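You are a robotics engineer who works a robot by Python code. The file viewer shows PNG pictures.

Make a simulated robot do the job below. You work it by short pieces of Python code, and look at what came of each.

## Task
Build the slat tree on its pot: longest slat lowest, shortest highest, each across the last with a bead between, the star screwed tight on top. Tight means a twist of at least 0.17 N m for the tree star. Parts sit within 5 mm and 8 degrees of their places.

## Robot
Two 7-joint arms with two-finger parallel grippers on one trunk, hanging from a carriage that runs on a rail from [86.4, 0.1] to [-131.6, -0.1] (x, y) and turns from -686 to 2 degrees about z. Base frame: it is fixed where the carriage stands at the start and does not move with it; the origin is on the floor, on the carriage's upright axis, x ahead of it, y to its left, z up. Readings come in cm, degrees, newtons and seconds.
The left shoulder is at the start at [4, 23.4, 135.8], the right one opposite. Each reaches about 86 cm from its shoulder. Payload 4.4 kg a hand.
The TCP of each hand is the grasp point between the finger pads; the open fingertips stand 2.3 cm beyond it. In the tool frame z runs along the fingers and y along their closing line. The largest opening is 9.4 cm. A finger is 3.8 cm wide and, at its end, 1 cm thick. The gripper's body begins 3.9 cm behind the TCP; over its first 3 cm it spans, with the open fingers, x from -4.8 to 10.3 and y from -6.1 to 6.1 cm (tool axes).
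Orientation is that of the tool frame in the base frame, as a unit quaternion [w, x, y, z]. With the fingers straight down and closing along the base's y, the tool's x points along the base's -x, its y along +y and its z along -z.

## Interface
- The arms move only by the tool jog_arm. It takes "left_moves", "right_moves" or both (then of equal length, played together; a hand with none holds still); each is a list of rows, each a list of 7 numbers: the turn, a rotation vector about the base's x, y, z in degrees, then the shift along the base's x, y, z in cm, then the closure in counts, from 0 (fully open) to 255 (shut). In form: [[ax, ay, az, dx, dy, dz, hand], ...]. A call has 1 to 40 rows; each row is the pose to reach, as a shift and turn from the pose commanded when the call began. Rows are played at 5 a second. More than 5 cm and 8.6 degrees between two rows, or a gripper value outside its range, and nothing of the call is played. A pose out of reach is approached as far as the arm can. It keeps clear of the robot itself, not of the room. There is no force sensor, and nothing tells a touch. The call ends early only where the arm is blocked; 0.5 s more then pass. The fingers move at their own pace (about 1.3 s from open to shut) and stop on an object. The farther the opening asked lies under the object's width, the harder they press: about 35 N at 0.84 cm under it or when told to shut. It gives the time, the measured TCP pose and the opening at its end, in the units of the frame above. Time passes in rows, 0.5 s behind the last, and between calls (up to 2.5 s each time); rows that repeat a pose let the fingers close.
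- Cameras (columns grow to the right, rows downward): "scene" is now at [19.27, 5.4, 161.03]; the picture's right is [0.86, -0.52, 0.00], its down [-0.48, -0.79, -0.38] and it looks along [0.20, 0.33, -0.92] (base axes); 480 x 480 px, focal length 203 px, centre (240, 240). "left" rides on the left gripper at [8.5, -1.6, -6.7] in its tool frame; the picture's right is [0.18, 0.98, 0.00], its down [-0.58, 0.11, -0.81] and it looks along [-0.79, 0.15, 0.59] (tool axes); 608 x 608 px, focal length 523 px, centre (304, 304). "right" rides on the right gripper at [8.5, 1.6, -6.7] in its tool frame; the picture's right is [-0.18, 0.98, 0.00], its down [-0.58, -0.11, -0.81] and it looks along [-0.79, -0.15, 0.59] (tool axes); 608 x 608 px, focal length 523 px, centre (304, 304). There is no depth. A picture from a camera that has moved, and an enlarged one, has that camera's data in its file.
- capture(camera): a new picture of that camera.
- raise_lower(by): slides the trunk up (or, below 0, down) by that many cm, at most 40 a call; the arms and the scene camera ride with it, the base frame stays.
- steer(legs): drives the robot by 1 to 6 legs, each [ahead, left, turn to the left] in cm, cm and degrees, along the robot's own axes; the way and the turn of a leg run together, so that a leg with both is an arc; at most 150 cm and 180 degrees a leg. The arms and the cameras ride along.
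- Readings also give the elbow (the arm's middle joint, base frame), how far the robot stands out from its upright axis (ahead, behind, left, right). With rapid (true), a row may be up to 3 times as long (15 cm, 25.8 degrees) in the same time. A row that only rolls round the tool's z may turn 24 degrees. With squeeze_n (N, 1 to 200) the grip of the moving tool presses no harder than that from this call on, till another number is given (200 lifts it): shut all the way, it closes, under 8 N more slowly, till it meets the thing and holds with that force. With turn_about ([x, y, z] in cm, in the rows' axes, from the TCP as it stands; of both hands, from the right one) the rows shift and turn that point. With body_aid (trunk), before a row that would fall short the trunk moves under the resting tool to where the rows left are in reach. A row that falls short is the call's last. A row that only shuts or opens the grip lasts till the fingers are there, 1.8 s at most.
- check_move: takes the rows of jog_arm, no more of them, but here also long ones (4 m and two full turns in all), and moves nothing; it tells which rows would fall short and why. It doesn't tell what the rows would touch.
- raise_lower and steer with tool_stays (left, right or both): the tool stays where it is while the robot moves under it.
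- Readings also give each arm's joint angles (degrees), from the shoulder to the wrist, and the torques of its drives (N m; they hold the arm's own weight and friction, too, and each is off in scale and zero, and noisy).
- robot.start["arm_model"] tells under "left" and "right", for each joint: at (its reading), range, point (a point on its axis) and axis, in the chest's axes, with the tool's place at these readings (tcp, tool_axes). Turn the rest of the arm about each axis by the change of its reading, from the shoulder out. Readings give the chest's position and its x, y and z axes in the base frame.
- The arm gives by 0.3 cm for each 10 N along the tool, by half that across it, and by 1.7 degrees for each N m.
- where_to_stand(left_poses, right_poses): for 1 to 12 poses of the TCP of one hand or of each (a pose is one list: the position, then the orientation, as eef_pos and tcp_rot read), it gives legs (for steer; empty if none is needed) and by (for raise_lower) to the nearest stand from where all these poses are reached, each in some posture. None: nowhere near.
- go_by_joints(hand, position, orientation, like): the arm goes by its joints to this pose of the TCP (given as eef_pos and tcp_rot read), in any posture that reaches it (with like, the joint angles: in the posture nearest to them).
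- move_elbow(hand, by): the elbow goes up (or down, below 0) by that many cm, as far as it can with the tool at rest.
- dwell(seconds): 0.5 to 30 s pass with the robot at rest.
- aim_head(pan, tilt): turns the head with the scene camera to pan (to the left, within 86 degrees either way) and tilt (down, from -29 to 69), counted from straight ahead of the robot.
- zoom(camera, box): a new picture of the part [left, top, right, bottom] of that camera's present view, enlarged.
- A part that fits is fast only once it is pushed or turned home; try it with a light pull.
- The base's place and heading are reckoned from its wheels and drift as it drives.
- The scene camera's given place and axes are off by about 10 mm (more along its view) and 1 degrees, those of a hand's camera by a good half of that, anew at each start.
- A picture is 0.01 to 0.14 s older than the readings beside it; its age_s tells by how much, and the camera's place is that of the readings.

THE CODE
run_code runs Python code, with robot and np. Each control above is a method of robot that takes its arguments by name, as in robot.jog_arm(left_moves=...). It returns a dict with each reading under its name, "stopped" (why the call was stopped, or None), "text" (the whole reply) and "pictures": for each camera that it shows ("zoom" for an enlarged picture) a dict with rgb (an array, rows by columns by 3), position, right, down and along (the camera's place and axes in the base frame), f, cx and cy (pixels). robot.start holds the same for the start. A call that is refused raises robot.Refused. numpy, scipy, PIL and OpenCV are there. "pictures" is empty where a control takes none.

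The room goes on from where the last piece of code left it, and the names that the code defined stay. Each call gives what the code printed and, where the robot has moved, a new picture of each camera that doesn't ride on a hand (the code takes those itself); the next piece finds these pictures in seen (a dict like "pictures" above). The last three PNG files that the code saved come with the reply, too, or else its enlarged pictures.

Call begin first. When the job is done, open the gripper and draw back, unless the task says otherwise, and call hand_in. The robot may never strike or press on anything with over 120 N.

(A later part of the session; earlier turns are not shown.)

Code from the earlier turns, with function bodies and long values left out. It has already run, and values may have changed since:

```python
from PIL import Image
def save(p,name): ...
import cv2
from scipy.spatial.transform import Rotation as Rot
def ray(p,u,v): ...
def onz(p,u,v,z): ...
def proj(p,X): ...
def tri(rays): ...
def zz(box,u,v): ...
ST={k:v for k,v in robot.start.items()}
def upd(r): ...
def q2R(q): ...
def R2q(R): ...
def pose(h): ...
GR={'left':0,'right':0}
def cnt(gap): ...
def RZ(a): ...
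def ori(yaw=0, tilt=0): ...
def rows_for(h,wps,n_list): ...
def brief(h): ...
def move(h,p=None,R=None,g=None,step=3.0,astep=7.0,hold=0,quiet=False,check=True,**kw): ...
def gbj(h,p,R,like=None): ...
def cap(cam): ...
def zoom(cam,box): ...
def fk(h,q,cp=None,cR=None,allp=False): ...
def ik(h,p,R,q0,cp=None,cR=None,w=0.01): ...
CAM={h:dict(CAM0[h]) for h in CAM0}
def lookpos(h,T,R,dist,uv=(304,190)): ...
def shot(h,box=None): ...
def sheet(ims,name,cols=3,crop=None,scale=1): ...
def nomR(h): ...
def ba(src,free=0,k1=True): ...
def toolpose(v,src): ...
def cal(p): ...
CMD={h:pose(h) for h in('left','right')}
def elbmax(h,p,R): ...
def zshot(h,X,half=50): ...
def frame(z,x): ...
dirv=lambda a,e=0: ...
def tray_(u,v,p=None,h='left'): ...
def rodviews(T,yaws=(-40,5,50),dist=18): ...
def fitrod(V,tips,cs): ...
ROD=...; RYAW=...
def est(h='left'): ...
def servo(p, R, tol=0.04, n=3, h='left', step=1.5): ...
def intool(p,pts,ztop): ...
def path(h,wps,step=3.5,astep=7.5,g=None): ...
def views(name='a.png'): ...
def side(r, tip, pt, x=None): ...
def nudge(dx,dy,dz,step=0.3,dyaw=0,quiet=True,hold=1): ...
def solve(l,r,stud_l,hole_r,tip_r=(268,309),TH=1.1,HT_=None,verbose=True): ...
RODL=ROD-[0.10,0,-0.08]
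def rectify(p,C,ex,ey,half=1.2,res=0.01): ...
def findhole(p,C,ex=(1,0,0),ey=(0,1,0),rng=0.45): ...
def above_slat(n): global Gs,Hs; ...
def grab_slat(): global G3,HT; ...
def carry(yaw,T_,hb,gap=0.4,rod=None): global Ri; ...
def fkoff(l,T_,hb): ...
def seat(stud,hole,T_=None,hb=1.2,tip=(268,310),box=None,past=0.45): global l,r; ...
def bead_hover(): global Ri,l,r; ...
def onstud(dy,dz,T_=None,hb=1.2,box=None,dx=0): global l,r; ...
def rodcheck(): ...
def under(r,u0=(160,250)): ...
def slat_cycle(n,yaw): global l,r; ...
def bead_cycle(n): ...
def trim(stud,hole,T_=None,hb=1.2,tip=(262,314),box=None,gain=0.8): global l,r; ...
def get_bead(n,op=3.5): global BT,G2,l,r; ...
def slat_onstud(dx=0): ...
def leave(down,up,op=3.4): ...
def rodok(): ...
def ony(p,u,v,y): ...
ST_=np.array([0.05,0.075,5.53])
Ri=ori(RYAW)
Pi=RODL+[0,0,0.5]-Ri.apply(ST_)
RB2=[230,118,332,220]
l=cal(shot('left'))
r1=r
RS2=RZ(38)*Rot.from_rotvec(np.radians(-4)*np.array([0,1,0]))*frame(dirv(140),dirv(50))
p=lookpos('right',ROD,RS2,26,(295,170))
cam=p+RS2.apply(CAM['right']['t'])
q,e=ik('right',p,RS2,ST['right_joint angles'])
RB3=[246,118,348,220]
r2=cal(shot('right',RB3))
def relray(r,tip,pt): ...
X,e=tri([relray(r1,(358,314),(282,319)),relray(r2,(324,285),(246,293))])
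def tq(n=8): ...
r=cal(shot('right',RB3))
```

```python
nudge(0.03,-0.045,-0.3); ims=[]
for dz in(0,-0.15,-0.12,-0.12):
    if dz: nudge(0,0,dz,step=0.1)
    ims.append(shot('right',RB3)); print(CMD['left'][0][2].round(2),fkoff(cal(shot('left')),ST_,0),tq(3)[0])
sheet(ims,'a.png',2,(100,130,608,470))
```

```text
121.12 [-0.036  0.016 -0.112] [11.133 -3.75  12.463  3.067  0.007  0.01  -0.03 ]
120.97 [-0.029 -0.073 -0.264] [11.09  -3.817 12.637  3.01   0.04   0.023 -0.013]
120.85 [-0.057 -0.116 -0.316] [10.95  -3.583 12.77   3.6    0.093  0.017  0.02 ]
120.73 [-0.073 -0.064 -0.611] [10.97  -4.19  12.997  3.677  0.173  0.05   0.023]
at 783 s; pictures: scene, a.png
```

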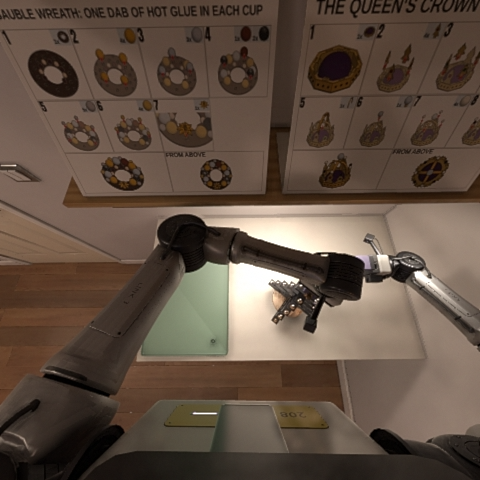

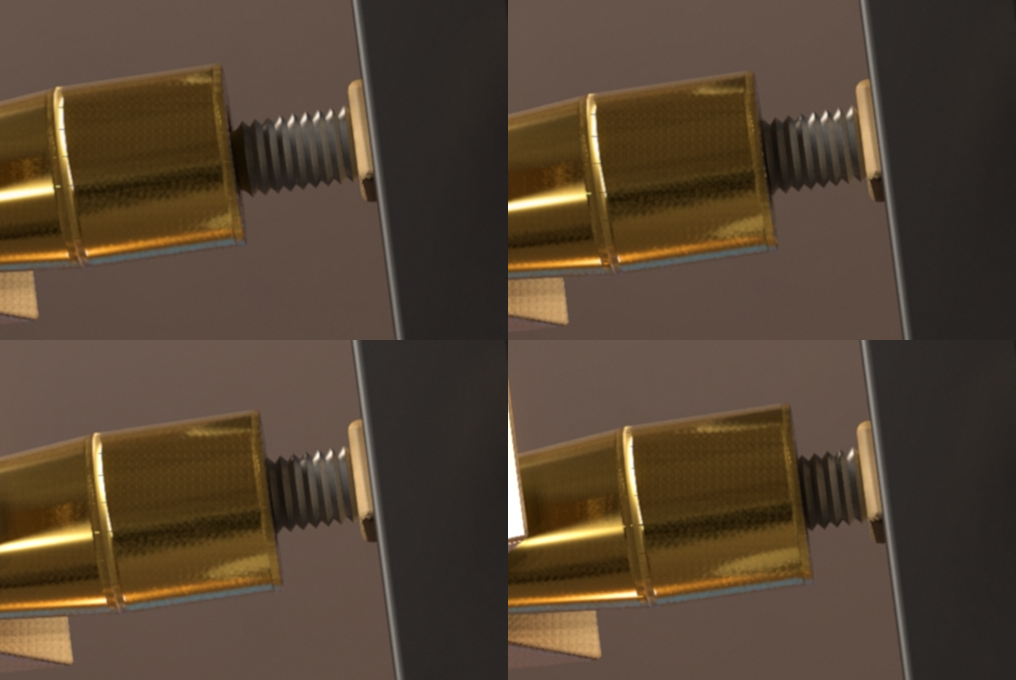

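```python
ims=[]
for dz in(-0.1,-0.1,-0.1):
    nudge(0,0,dz,step=0.1)
    ims.append(shot('right',RB3)); print(CMD['left'][0][2].round(2),fkoff(cal(shot('left')),ST_,0),tq(3)[0])
ims.append(shot('left')['rgb'][0:470,0:608]); ims[-1]=np.roll(ims[-1],100,0)
sheet(ims,'a.png',2,(100,130,608,470))
```

```text
120.63 [-0.072 -0.057 -0.611] [10.56  -3.16  11.517  2.96   0.     0.163 -0.013]
120.53 [-0.072 -0.058 -0.621] [10.787 -3.493 11.477  3.1    0.043  0.137 -0.02 ]
120.43 [-0.073 -0.083 -0.637] [10.163 -3.213 10.583  2.627 -0.08   0.243 -0.003]
at 789 s; pictures: scene, a.png
```

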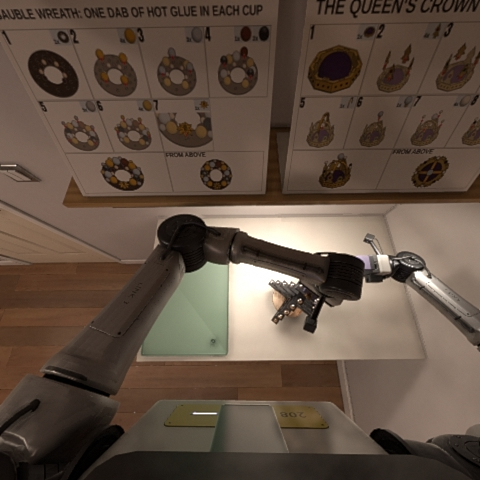

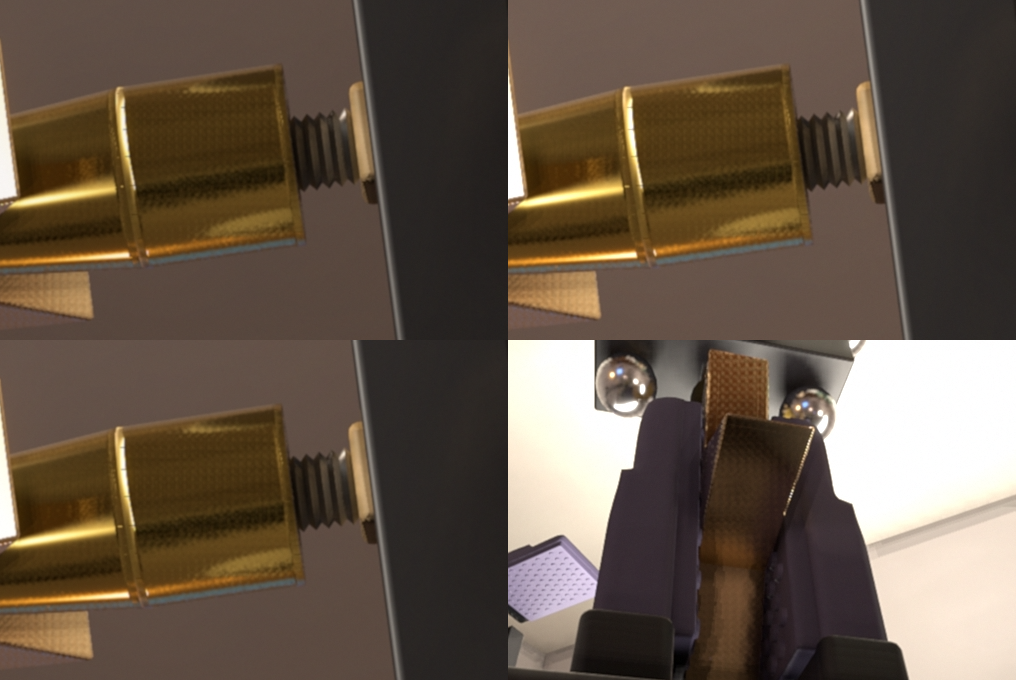

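```python
def yawof(R=None):
    R=CMD['left'][1] if R is None else R; x=-R.apply([1,0,0]); return np.degrees(np.arctan2(x[1],x[0]))
def roll(deg,astep=8,dz=0,quiet=False):
    # turn about the tool's own axis; deg<0 is clockwise seen from above
    p0,R0=CMD['left']; ax=-R0.apply([0,0,1]); n=int(np.ceil(abs(deg)/astep))
    rows=[[float(x) for x in list(ax*deg*i/n)+[0,0,dz*i/n,GR['left']]] for i in range(1,n+1)]; rows.append(rows[-1])
    r=upd(robot.jog_arm(left_moves=rows)); CMD['left']=(p0+[0,0,dz],Rot.from_rotvec(ax*np.radians(deg))*R0)
    if r['stopped']: print('STOPPED',r['stopped'],brief('left')); CMD['left']=pose('left'); raise RuntimeError('stopped')
    if not quiet: print(brief('left'),ST['left_joint torques'])
ims=[]
for i in range(3):
    roll(-37); ims.append(shot('right',RB3))
ims.append(zoom('scene',[250,255,330,335]))
sheet(ims,'a.png',2,(100,130,608,470))
```

```text
left t=790.6 p=[ 64.62  28.88 120.62] err=[0.129 0.025 0.188] rerr=[-0.127  0.1    0.079] gap=1.19 elb=[33.17, 38.12, 136.98] q=[70.0, -11.6, -95.6, 98.1, 70.5, -91.5, 34.9] [10.59, -2.95, 10.27, 2.18, 0.09, 0.3, -0.01]
left t=791.9 p=[ 64.63  28.88 120.61] err=[0.139 0.025 0.178] rerr=[0.023 0.112 0.208] gap=1.19 elb=[33.48, 38.52, 138.92] q=[73.2, -12.1, -98.2, 98.0, 73.2, -88.1, -0.8] [10.12, -2.41, 10.58, 2.46, 0.12, 0.56, -0.05]
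left t=793.2 p=[ 64.63  28.91 120.59] err=[0.139 0.055 0.158] rerr=[-0.099  0.058  0.012] gap=1.19 elb=[33.41, 38.76, 141.22] q=[76.4, -12.5, -100.9, 98.0, 75.7, -84.3, -37.0] [11.49, -1.64, 10.3, 0.79, -0.22, 0.13, -0.05]
at 793 s; pictures: scene, a.png
```

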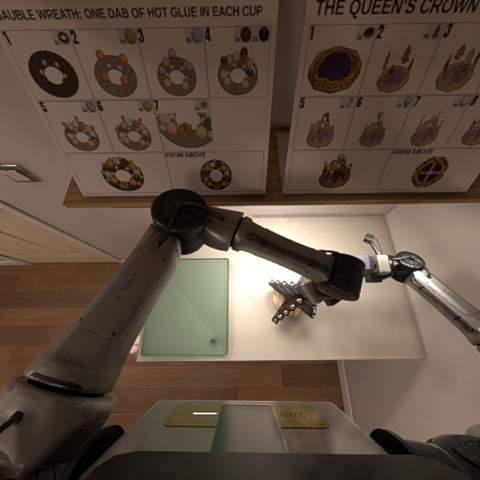

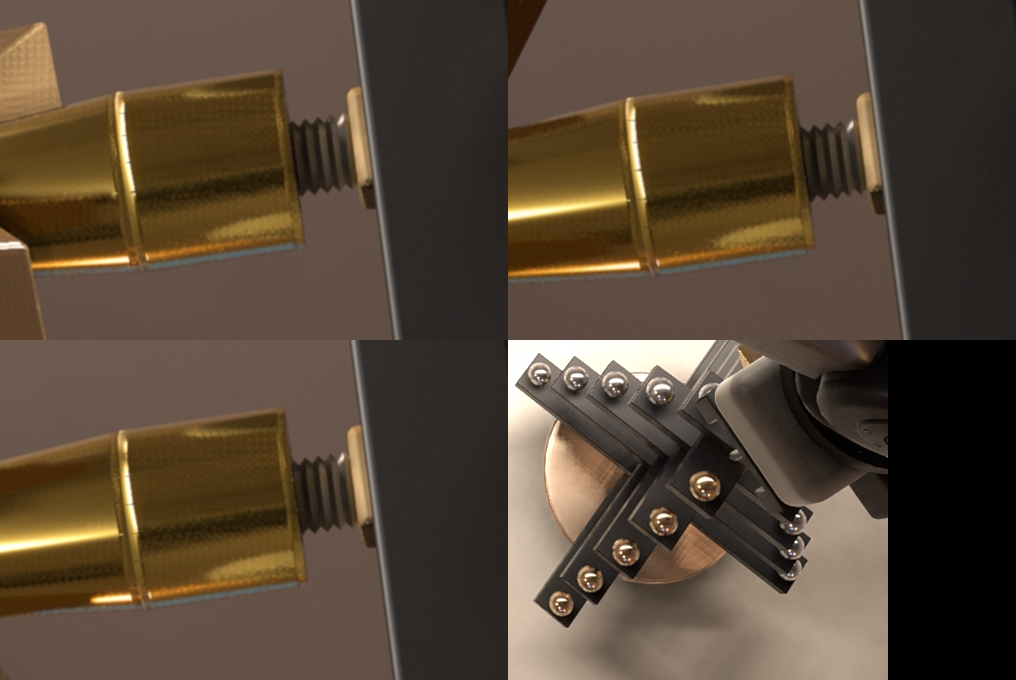

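```python
def regrip():
    move('left',g=0,hold=2,quiet=True); assert ST['left_finger_gap']>9
    roll(180,astep=12,quiet=True)
    move('left',g=255,squeeze_n=30,hold=5,quiet=True); assert 1.0<ST['left_finger_gap']<1.35,ST['left_finger_gap']
nudge(0,0,0.12)
move('left',g=0,hold=2); a=shot('right',RB3); a2=shot('left')
roll(180,astep=12); b2=shot('left')
sheet([a2,b2,a],'a.png',2,(0,0,608,470))
```

```text
left t=795.6 p=[ 64.49  28.83 120.59] err=[-0.001 -0.025  0.038] rerr=[-0.041  0.157  0.268] gap=9.38 elb=[33.41, 38.76, 141.22] q=[76.3, -12.5, -101.0, 97.9, 75.6, -84.2, -37.0]
left t=799.0 p=[ 64.58  28.81 120.44] err=[ 0.089 -0.045 -0.112] rerr=[-0.115 -0.198  0.012] gap=9.38 elb=[32.88, 35.26, 131.6] q=[59.5, -11.3, -87.6, 98.1, 61.2, -101.6, 136.1] [10.4, -4.01, 11.81, 4.59, -0.05, -0.02, -0.09]
at 799 s; pictures: scene, a.png
```

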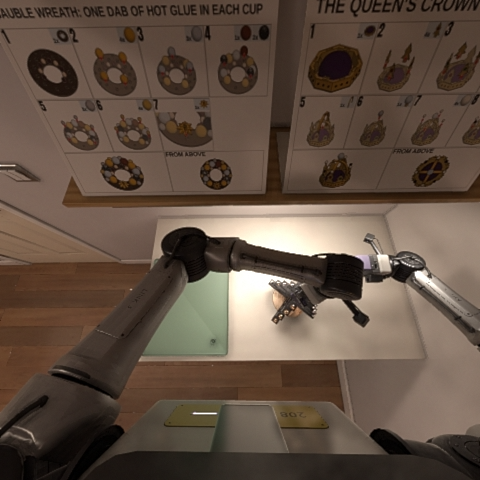

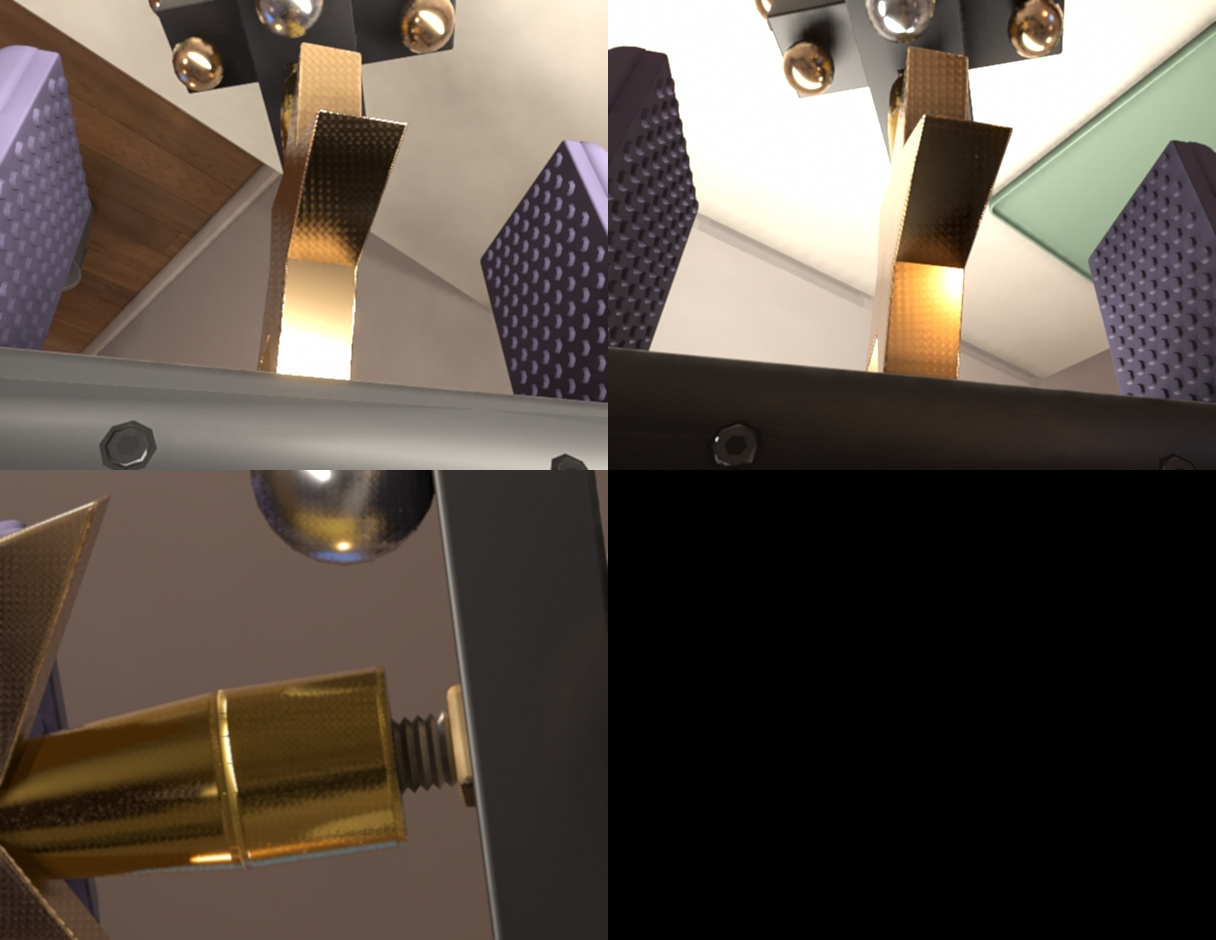

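```python
def stroke(total=180,part=60,lim=0.2):
    done=0
    while done<total-1e-6:
        d=min(part,total-done); roll(-d,astep=8,dz=-0.0625*d/180,quiet=True); done+=d
        t=ST['left_joint torques']; print('  ',round(yawof(),1),t[4:],ST['left_finger_gap'],end=';')
        if abs(t[6]+0.02)>lim:
            m=tq(4)[0]; print('check',m[6])
            if abs(m[6]+0.02)>lim*0.7: return False
    print(); return True
move('left',g=255,squeeze_n=30,hold=5); nudge(0,0,-0.05)
ims=[]
for k in range(3):
    ok=stroke(); ims.append(shot('right',RB3))
    if not ok or k==2: break
    regrip()
ims.append(zoom('scene',[250,255,330,335])); print(brief('left'))
sheet(ims,'a.png',2,(100,130,608,470))
```

```text
left t=802.8 p=[ 64.58  28.82 120.44] err=[ 0.089 -0.035 -0.112] rerr=[-0.058 -0.099  0.111] gap=1.19 elb=[32.88, 35.26, 131.6] q=[59.5, -11.3, -87.6, 98.0, 61.2, -101.7, 136.2]
   59.5 [-0.3, 0.2, 0.0] 1.19;   -0.5 [-0.17, 0.38, -0.04] 1.19;   -60.5 [0.35, 0.19, -0.04] 1.19;
   59.5 [0.15, 0.14, -0.15] 1.16;   -0.5 [0.41, 0.17, -0.05] 1.16;   -60.5 [0.07, 0.16, -0.03] 1.16;
   59.5 [0.64, 0.31, -0.06] 1.18;   -0.5 [-0.01, 0.0, -0.08] 1.18;   -60.5 [0.25, 0.0, 0.04] 1.18;
left t=839.4 p=[ 64.5   28.79 120.31] err=[ 0.009 -0.065 -0.005] rerr=[ 0.041 -0.157 -0.145] gap=1.18 elb=[33.93, 39.42, 142.32] q=[79.1, -13.2, -103.2, 98.0, 77.8, -81.0, -36.3]
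at 839 s; pictures: scene, a.png
```

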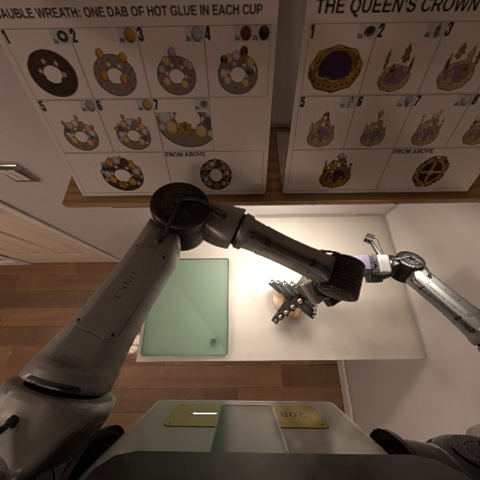

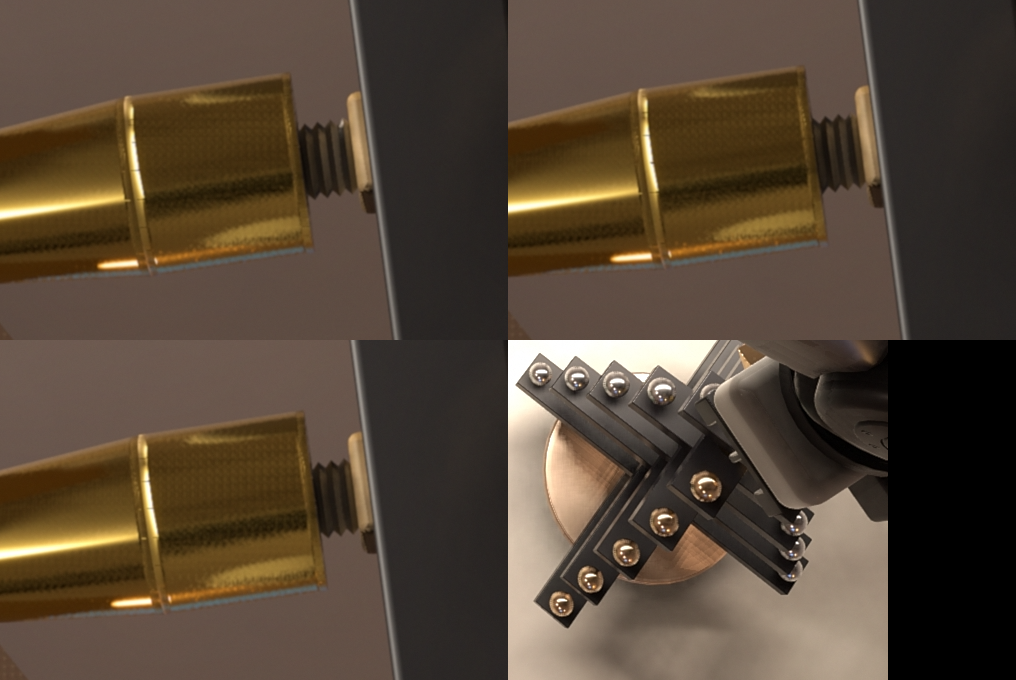

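```python
SB=[250,255,330,335]
S_ref=zoom('scene',SB)['rgb'].astype(np.uint8); TPL=S_ref[368:422,126:182]
def treeshift():
    I=zoom('scene',SB)['rgb'].astype(np.uint8); S=cv2.matchTemplate(I[320:470,70:240],TPL,cv2.TM_CCOEFF_NORMED); _,m,_,loc=cv2.minMaxLoc(S)
    return (loc[0]-56,loc[1]-48,round(m,2))
def stroke(total=180,part=45,lim=0.2):
    done=0
    while done<total-1e-6:
        d=min(part,total-done); roll(-d,astep=8,dz=-0.054*d/180,quiet=True); done+=d
        t=ST['left_joint torques']; sh=treeshift(); print('  ',round(yawof(),1),t[6],sh,end=';')
        if abs(sh[0])>5 or abs(sh[1])>5: print('tree turned',tq(4)[0]); return False
        if abs(t[6]+0.02)>lim:
            m=tq(4)[0]; print('check',m[6])
            if abs(m[6]+0.02)>lim*0.7: return False
    print(); return True
ims=[]
for k in range(4):
    regrip(); ok=stroke(); ims.append(shot('right',RB3))
    if not ok: break
print(brief('left'))
sheet(ims,'a.png',2,(100,130,608,470))
```

```text
74.5 -0.08 (0, -1, 0.99);   29.5 -0.09 (0, -1, 0.99);   -15.5 0.01 (0, -1, 0.99);   -60.5 -0.14 (0, 0, 0.99);
   74.5 0.1 (0, -1, 0.98);   29.5 -0.09 (-1, -1, 0.99);   -15.5 -0.09 (-1, -1, 0.98);   -60.5 -0.03 (0, -1, 0.98);
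   74.5 -0.03 (0, -1, 0.98);   29.5 -0.11 (0, -1, 0.98);   -15.5 -0.09 (1, -1, 0.96);   -60.5 -0.1 (-1, -1, 0.97);
   74.5 -0.04 (-1, -2, 0.99);   29.5 -0.07 (-1, -2, 0.99);   -15.5 -0.11 (-1, -1, 0.96);   -60.5 0.0 (-1, -1, 0.98);
left t=903.9 p=[ 64.58  28.76 120.14] err=[ 0.089 -0.095  0.041] rerr=[ 0.058  0.099 -0.046] gap=1.19 elb=[34.21, 39.01, 142.43] q=[78.8, -13.3, -103.5, 97.7, 77.5, -80.9, -36.4]
at 904 s; pictures: scene, a.png
```

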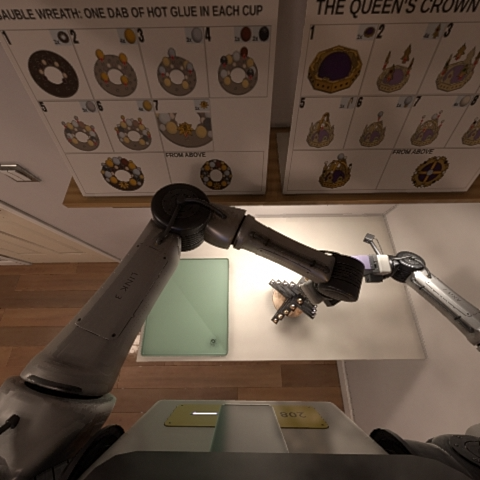

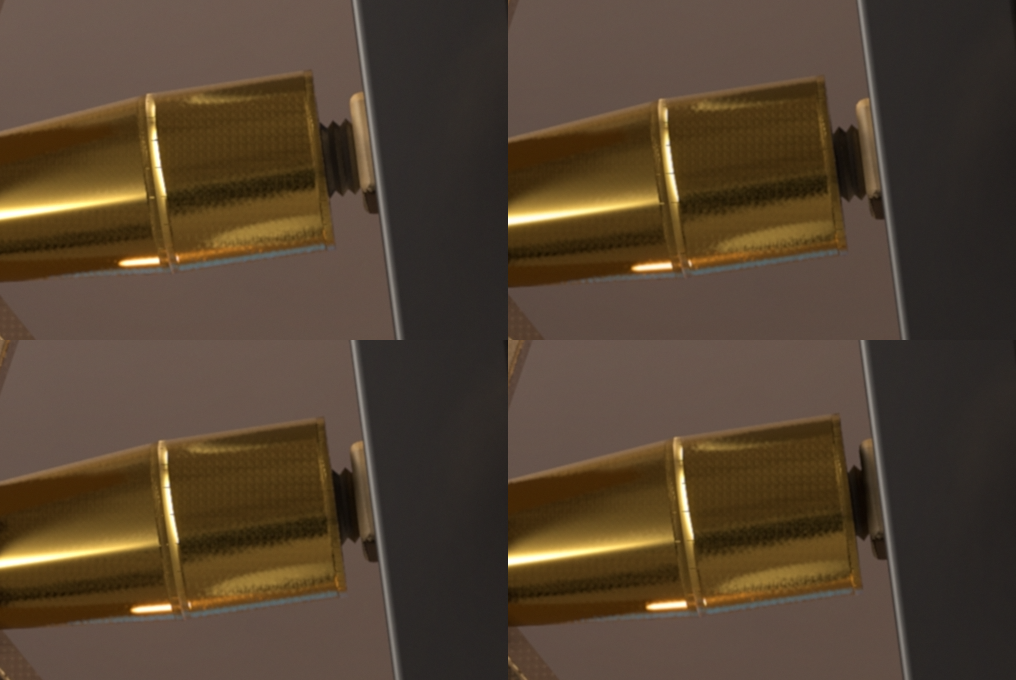

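```python
ims=[]
for k in range(3):
    regrip(); ok=stroke(part=15 if k else 22.5); ims.append(shot('right',RB3))
    if not ok: break
print(brief('left'))
ims.append(zoom('scene',SB))
sheet(ims,'a.png',2,(100,130,608,470))
```

```text
97.0 -0.06 (-1, -1, 0.98);   74.5 -0.14 (-1, -2, 0.98);   52.0 -0.48 (-9, -6, 0.95);tree turned [11.308 -2.5   12.652  2.732 -0.08  -0.143 -0.322]
left t=918.0 p=[ 64.53  28.7  120.1 ] err=[ 0.039 -0.155  0.021] rerr=[-0.05   0.103  0.233] gap=1.18 elb=[33.15, 37.93, 136.93] q=[70.2, -11.8, -96.7, 97.7, 70.6, -90.2, 73.7]
at 918 s; pictures: scene, a.png
```

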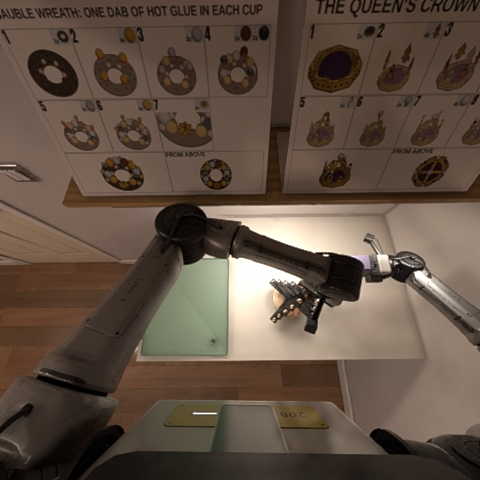

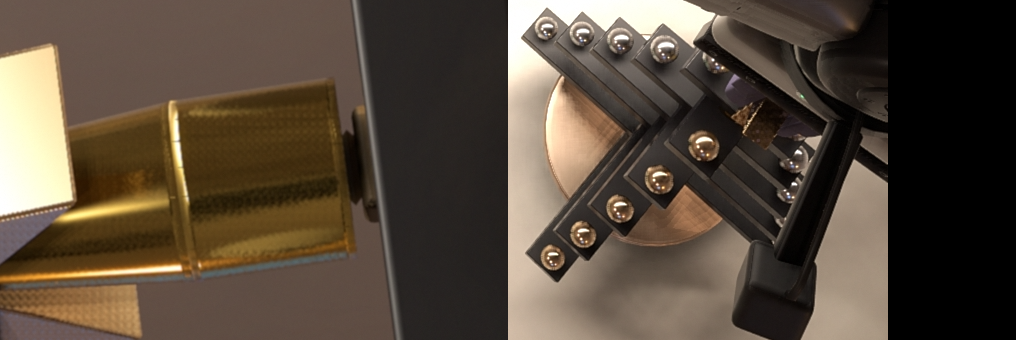

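```python
print('held',tq(16))
roll(-4,astep=1); print('after 4 more deg',tq(16),treeshift())
a=shot('right',RB3); sheet([a,zoom('scene',SB)],'a.png',2,(100,130,608,470))
```

```text
held (array([11.436, -2.521, 12.947,  2.657, -0.101, -0.123, -0.266]), array([0.19 , 0.208, 0.18 , 0.261, 0.055, 0.041, 0.048]))
left t=927.4 p=[ 64.57  28.94 120.09] err=[0.079 0.085 0.011] rerr=[-0.151  0.058  0.287] gap=1.18 elb=[33.21, 38.19, 137.47] q=[70.6, -11.8, -97.0, 97.6, 70.9, -89.8, 69.8] [11.99, -2.86, 12.13, 2.6, 0.05, 0.12, -0.55]
after 4 more deg (array([11.401, -2.989, 12.818,  2.899, -0.013,  0.009, -0.415]), array([0.257, 0.253, 0.234, 0.148, 0.049, 0.035, 0.067])) (-13, -13, 0.92)
at 936 s; pictures: scene, a.png
```

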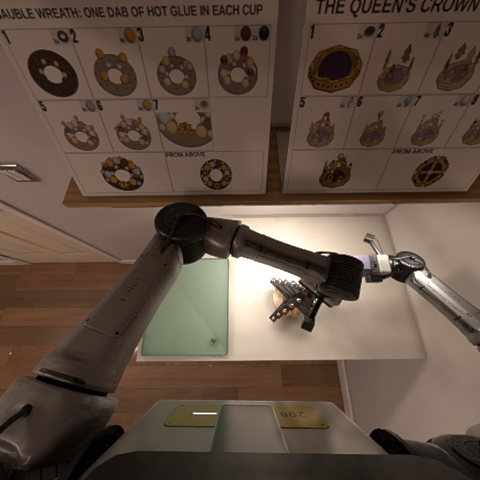

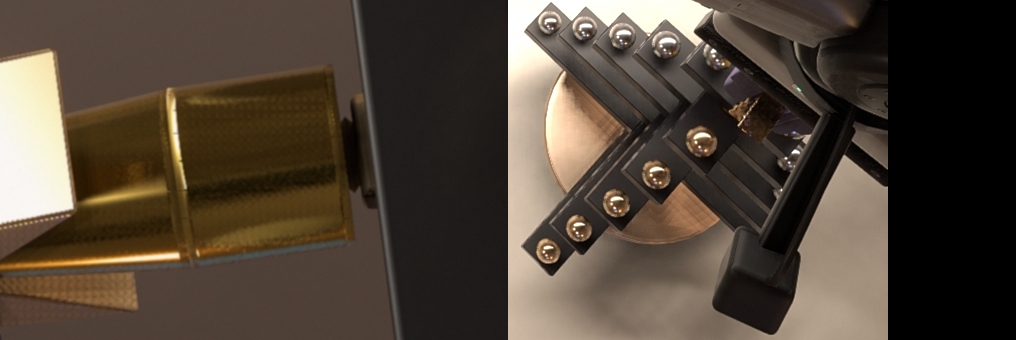

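```python
move('left',g=0,hold=3); print('free',tq(12))
a=shot('right',RB3); b=shot('left')
p=CMD['left'][0]
# leave along the star's own plane, then rise
u=-CMD['left'][1].apply([1,0,0]); u[2]=0
path('left',[(p+[0,0,2.5],CMD['left'][1]),(p+[0,0,2.5]-u*11,CMD['left'][1])])
c=shot('right'); sheet([a,b,c],'a.png',3,scale=0.66)
```

```text
left t=937.5 p=[ 64.58  28.94 120.09] err=[0.089 0.085 0.011] rerr=[-0.151  0.058  0.078] gap=9.41 elb=[33.21, 38.19, 137.47] q=[70.6, -11.8, -97.0, 97.6, 70.9, -89.8, 69.5]
free (array([11.221, -2.819, 12.995,  2.632,  0.034, -0.003, -0.014]), array([0.177, 0.224, 0.283, 0.298, 0.034, 0.047, 0.041]))
left t=945.1 p=[ 57.24  20.59 122.53] err=[ 0.113 -0.093 -0.049] rerr=[-0.105 -0.047  0.078] gap=9.41 elb=[30.37, 38.57, 136.35] q=[69.7, -6.8, -98.0, 120.7, 70.0, -95.7, 86.9]
at 945 s; pictures: scene, a.png
```

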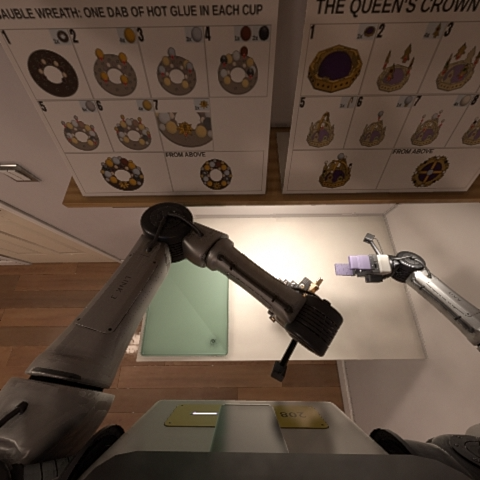

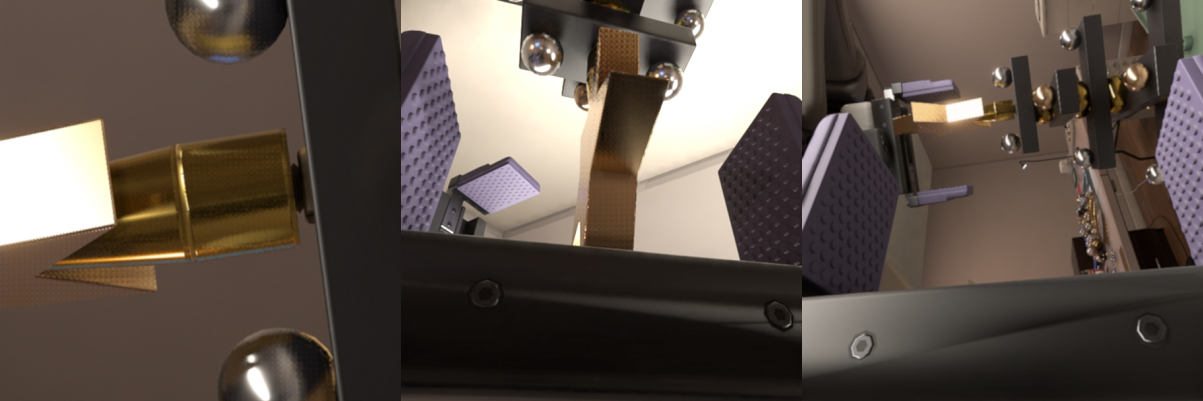

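```python
path('left',[([55,15,118],ori(20)),([46,17,110],ori(5,-20))])
R=ori(0,-38); p=lookpos('left',[ROD[0],ROD[1],106],R,46,(304,185)); print(p)
move('left',p,R,hold=2); a=cal(shot('left',[120,0,490,370]))
im=a['rgb'].astype(np.uint8).copy()
for z in np.arange(90.95,115,2.5):
    u,v=proj(a,[ROD[0],ROD[1],z]); cv2.line(im,(int(u)-5,int(v)),(int(u)+5,int(v)),(255,0,0),1)
Image.fromarray(im[::-1,::-1]).resize((912,912),Image.BICUBIC).save('a.png')
move('right',[91,27,113],frame(dirv(150),dirv(60)),step=2.5,astep=5,hold=1)
s=zoom('scene',SB); Image.fromarray(s['rgb'].astype(np.uint8)).resize((960,960),Image.BICUBIC).save('b.png')
```

```text
left t=947.3 p=[ 46.02  16.83 110.11] err=[ 0.02 -0.17  0.11] rerr=[ 0.202 -0.047 -0.193] gap=9.41 elb=[17.32, 37.98, 133.34] q=[66.7, 12.1, -128.5, 134.9, 25.6, -67.8, 56.0]
[ 29.423  25.256 114.413]
left t=949.3 p=[ 29.55  25.36 114.57] err=[0.127 0.104 0.157] rerr=[-0.034 -0.174 -0.254] gap=9.41 elb=[-8.94, 24.65, 143.18] q=[76.8, 60.5, -129.1, 139.0, 40.7, -27.0, 4.8]
right t=951.1 p=[ 91.16  26.96 113.01] err=[ 0.16 -0.04  0.01] rerr=[ 0.313 -0.381  0.274] gap=9.4 elb=[104.66, 0.38, 140.01] q=[-32.4, 76.7, -22.5, 90.5, 12.5, 68.4, -60.6]
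at 951 s; pictures: scene, a.png, b.png
```

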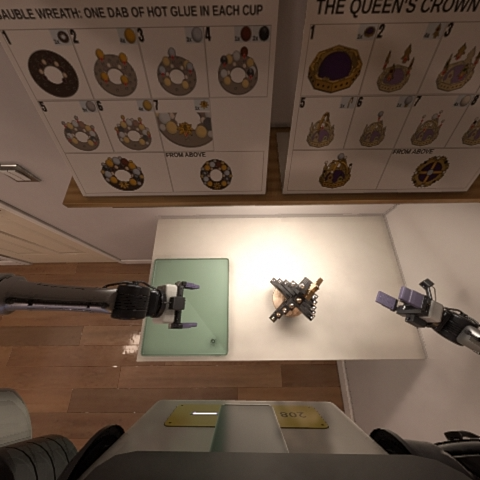

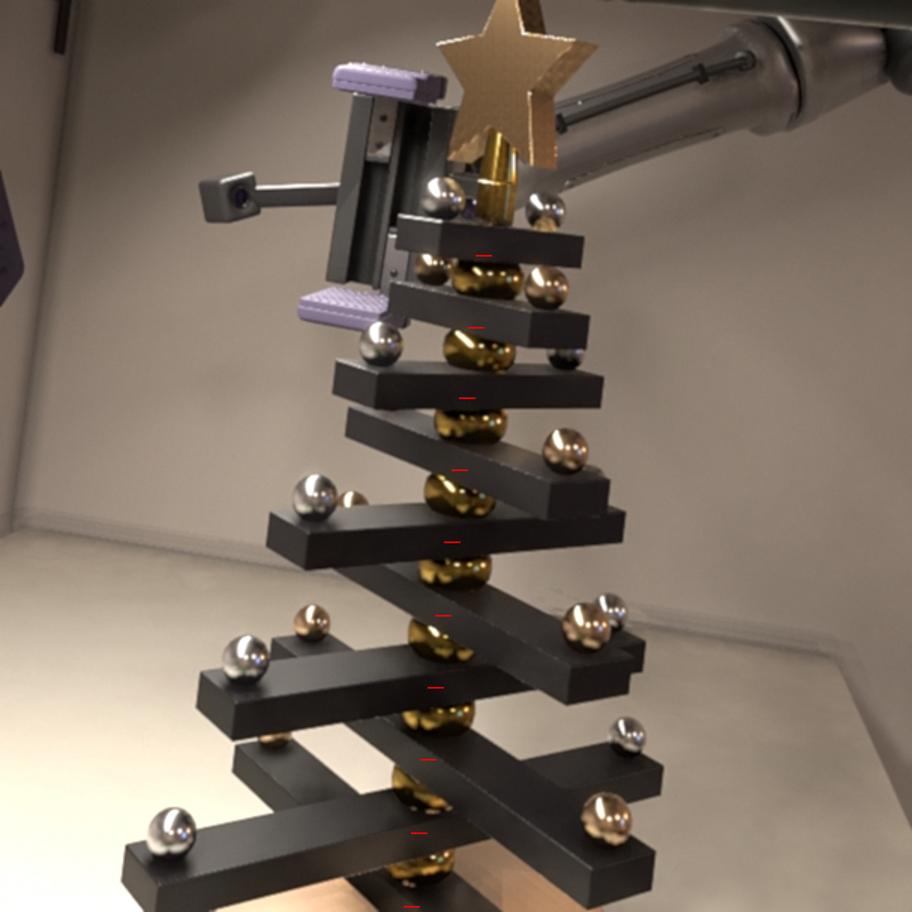

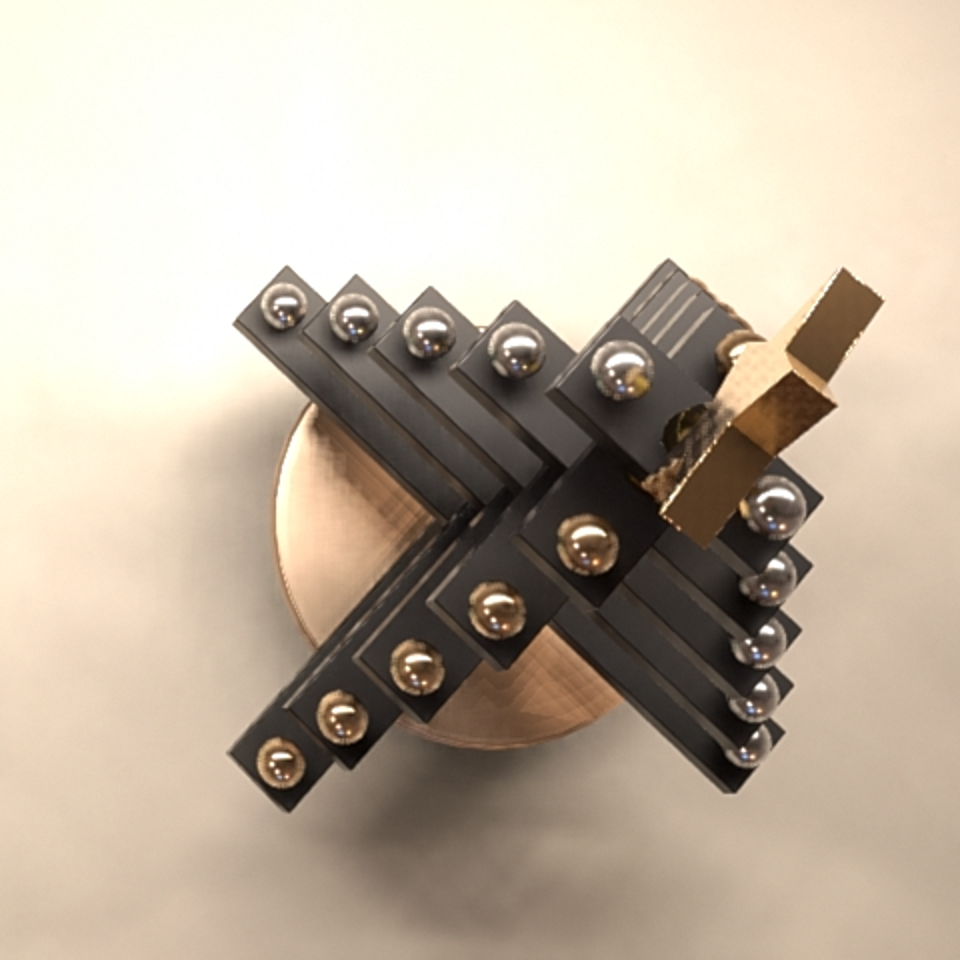

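```python
zb=lambda k:90.95+2.5*(k-1)+1.2+0.77-0.0
sil={2:((284,305),(750,747)),4:((353,316),(755,698)),6:((428,333),(760,642)),8:((517,350),(768,577)),10:((622,370),(772,508))}
mid={}
for k,(a_,b_) in sil.items():
    A=onz(s,a_[0]/2,a_[1]/2,zb(k)); B_=onz(s,b_[0]/2,b_[1]/2,zb(k)); mid[k]=(A+B_)/2; d_=B_-A
    print(k,'yaw',np.degrees(np.arctan2(d_[1],d_[0])).round(1),'ball span',np.linalg.norm(d_).round(1),mid[k])
cf=np.polyfit(list(mid),np.array(list(mid.values())),1)
for k,a_ in {1:(281,762),3:(342,716),5:(417,668),7:(497,610),9:(587,544)}.items():
    d_=(cf[0]*k+cf[1])-onz(s,a_[0]/2,a_[1]/2,zb(k)); print(k,'yaw',np.degrees(np.arctan2(d_[1],d_[0])).round(1),'ball span',(2*np.linalg.norm(d_)).round(1))
upd(robot.dwell(seconds=3)); print(treeshift(), ST['left_finger_gap'], ST['right_finger_gap'])
save(shot('right'),'a.png')
```

```text
2 yaw -46.0 ball span 19.0 [65.662 29.206 95.42 ]
4 yaw -46.3 ball span 15.3 [ 65.613  29.237 100.42 ]
6 yaw -45.9 ball span 11.7 [ 65.49   29.217 105.42 ]
8 yaw -45.3 ball span 8.1 [ 65.429  29.249 110.42 ]
10 yaw -46.2 ball span 4.5 [ 65.303  29.22  115.42 ]
1 yaw 43.4 ball span 20.4
3 yaw 43.0 ball span 16.9
5 yaw 44.1 ball span 13.3
7 yaw 44.2 ball span 9.8
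9 yaw 44.1 ball span 6.3
(-13, -13, 0.92) 9.41 9.4
at 954 s; pictures: scene, a.png
```

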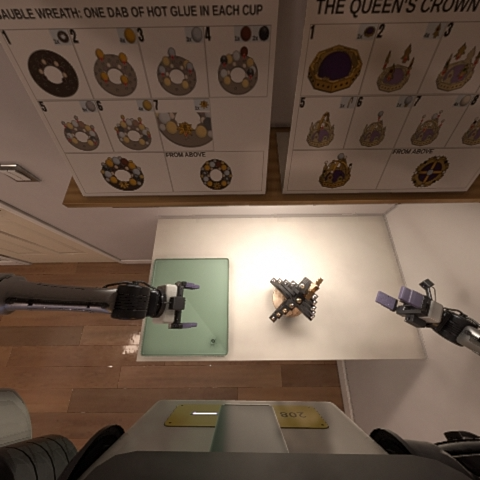

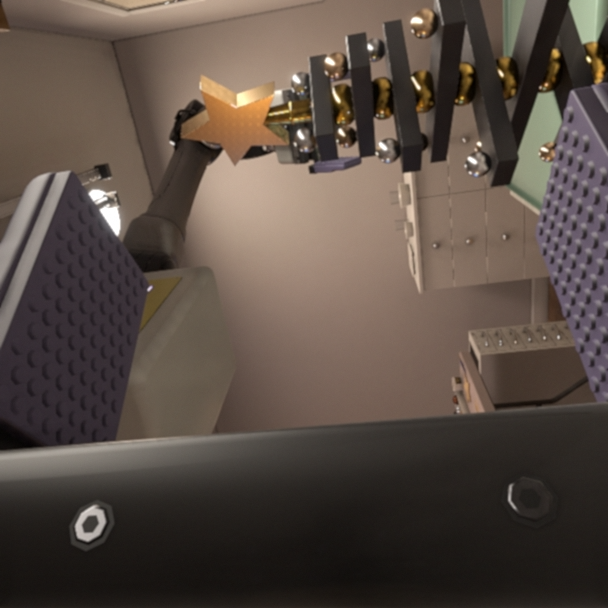

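Request:
hand_in()

```text
Handed in.
```

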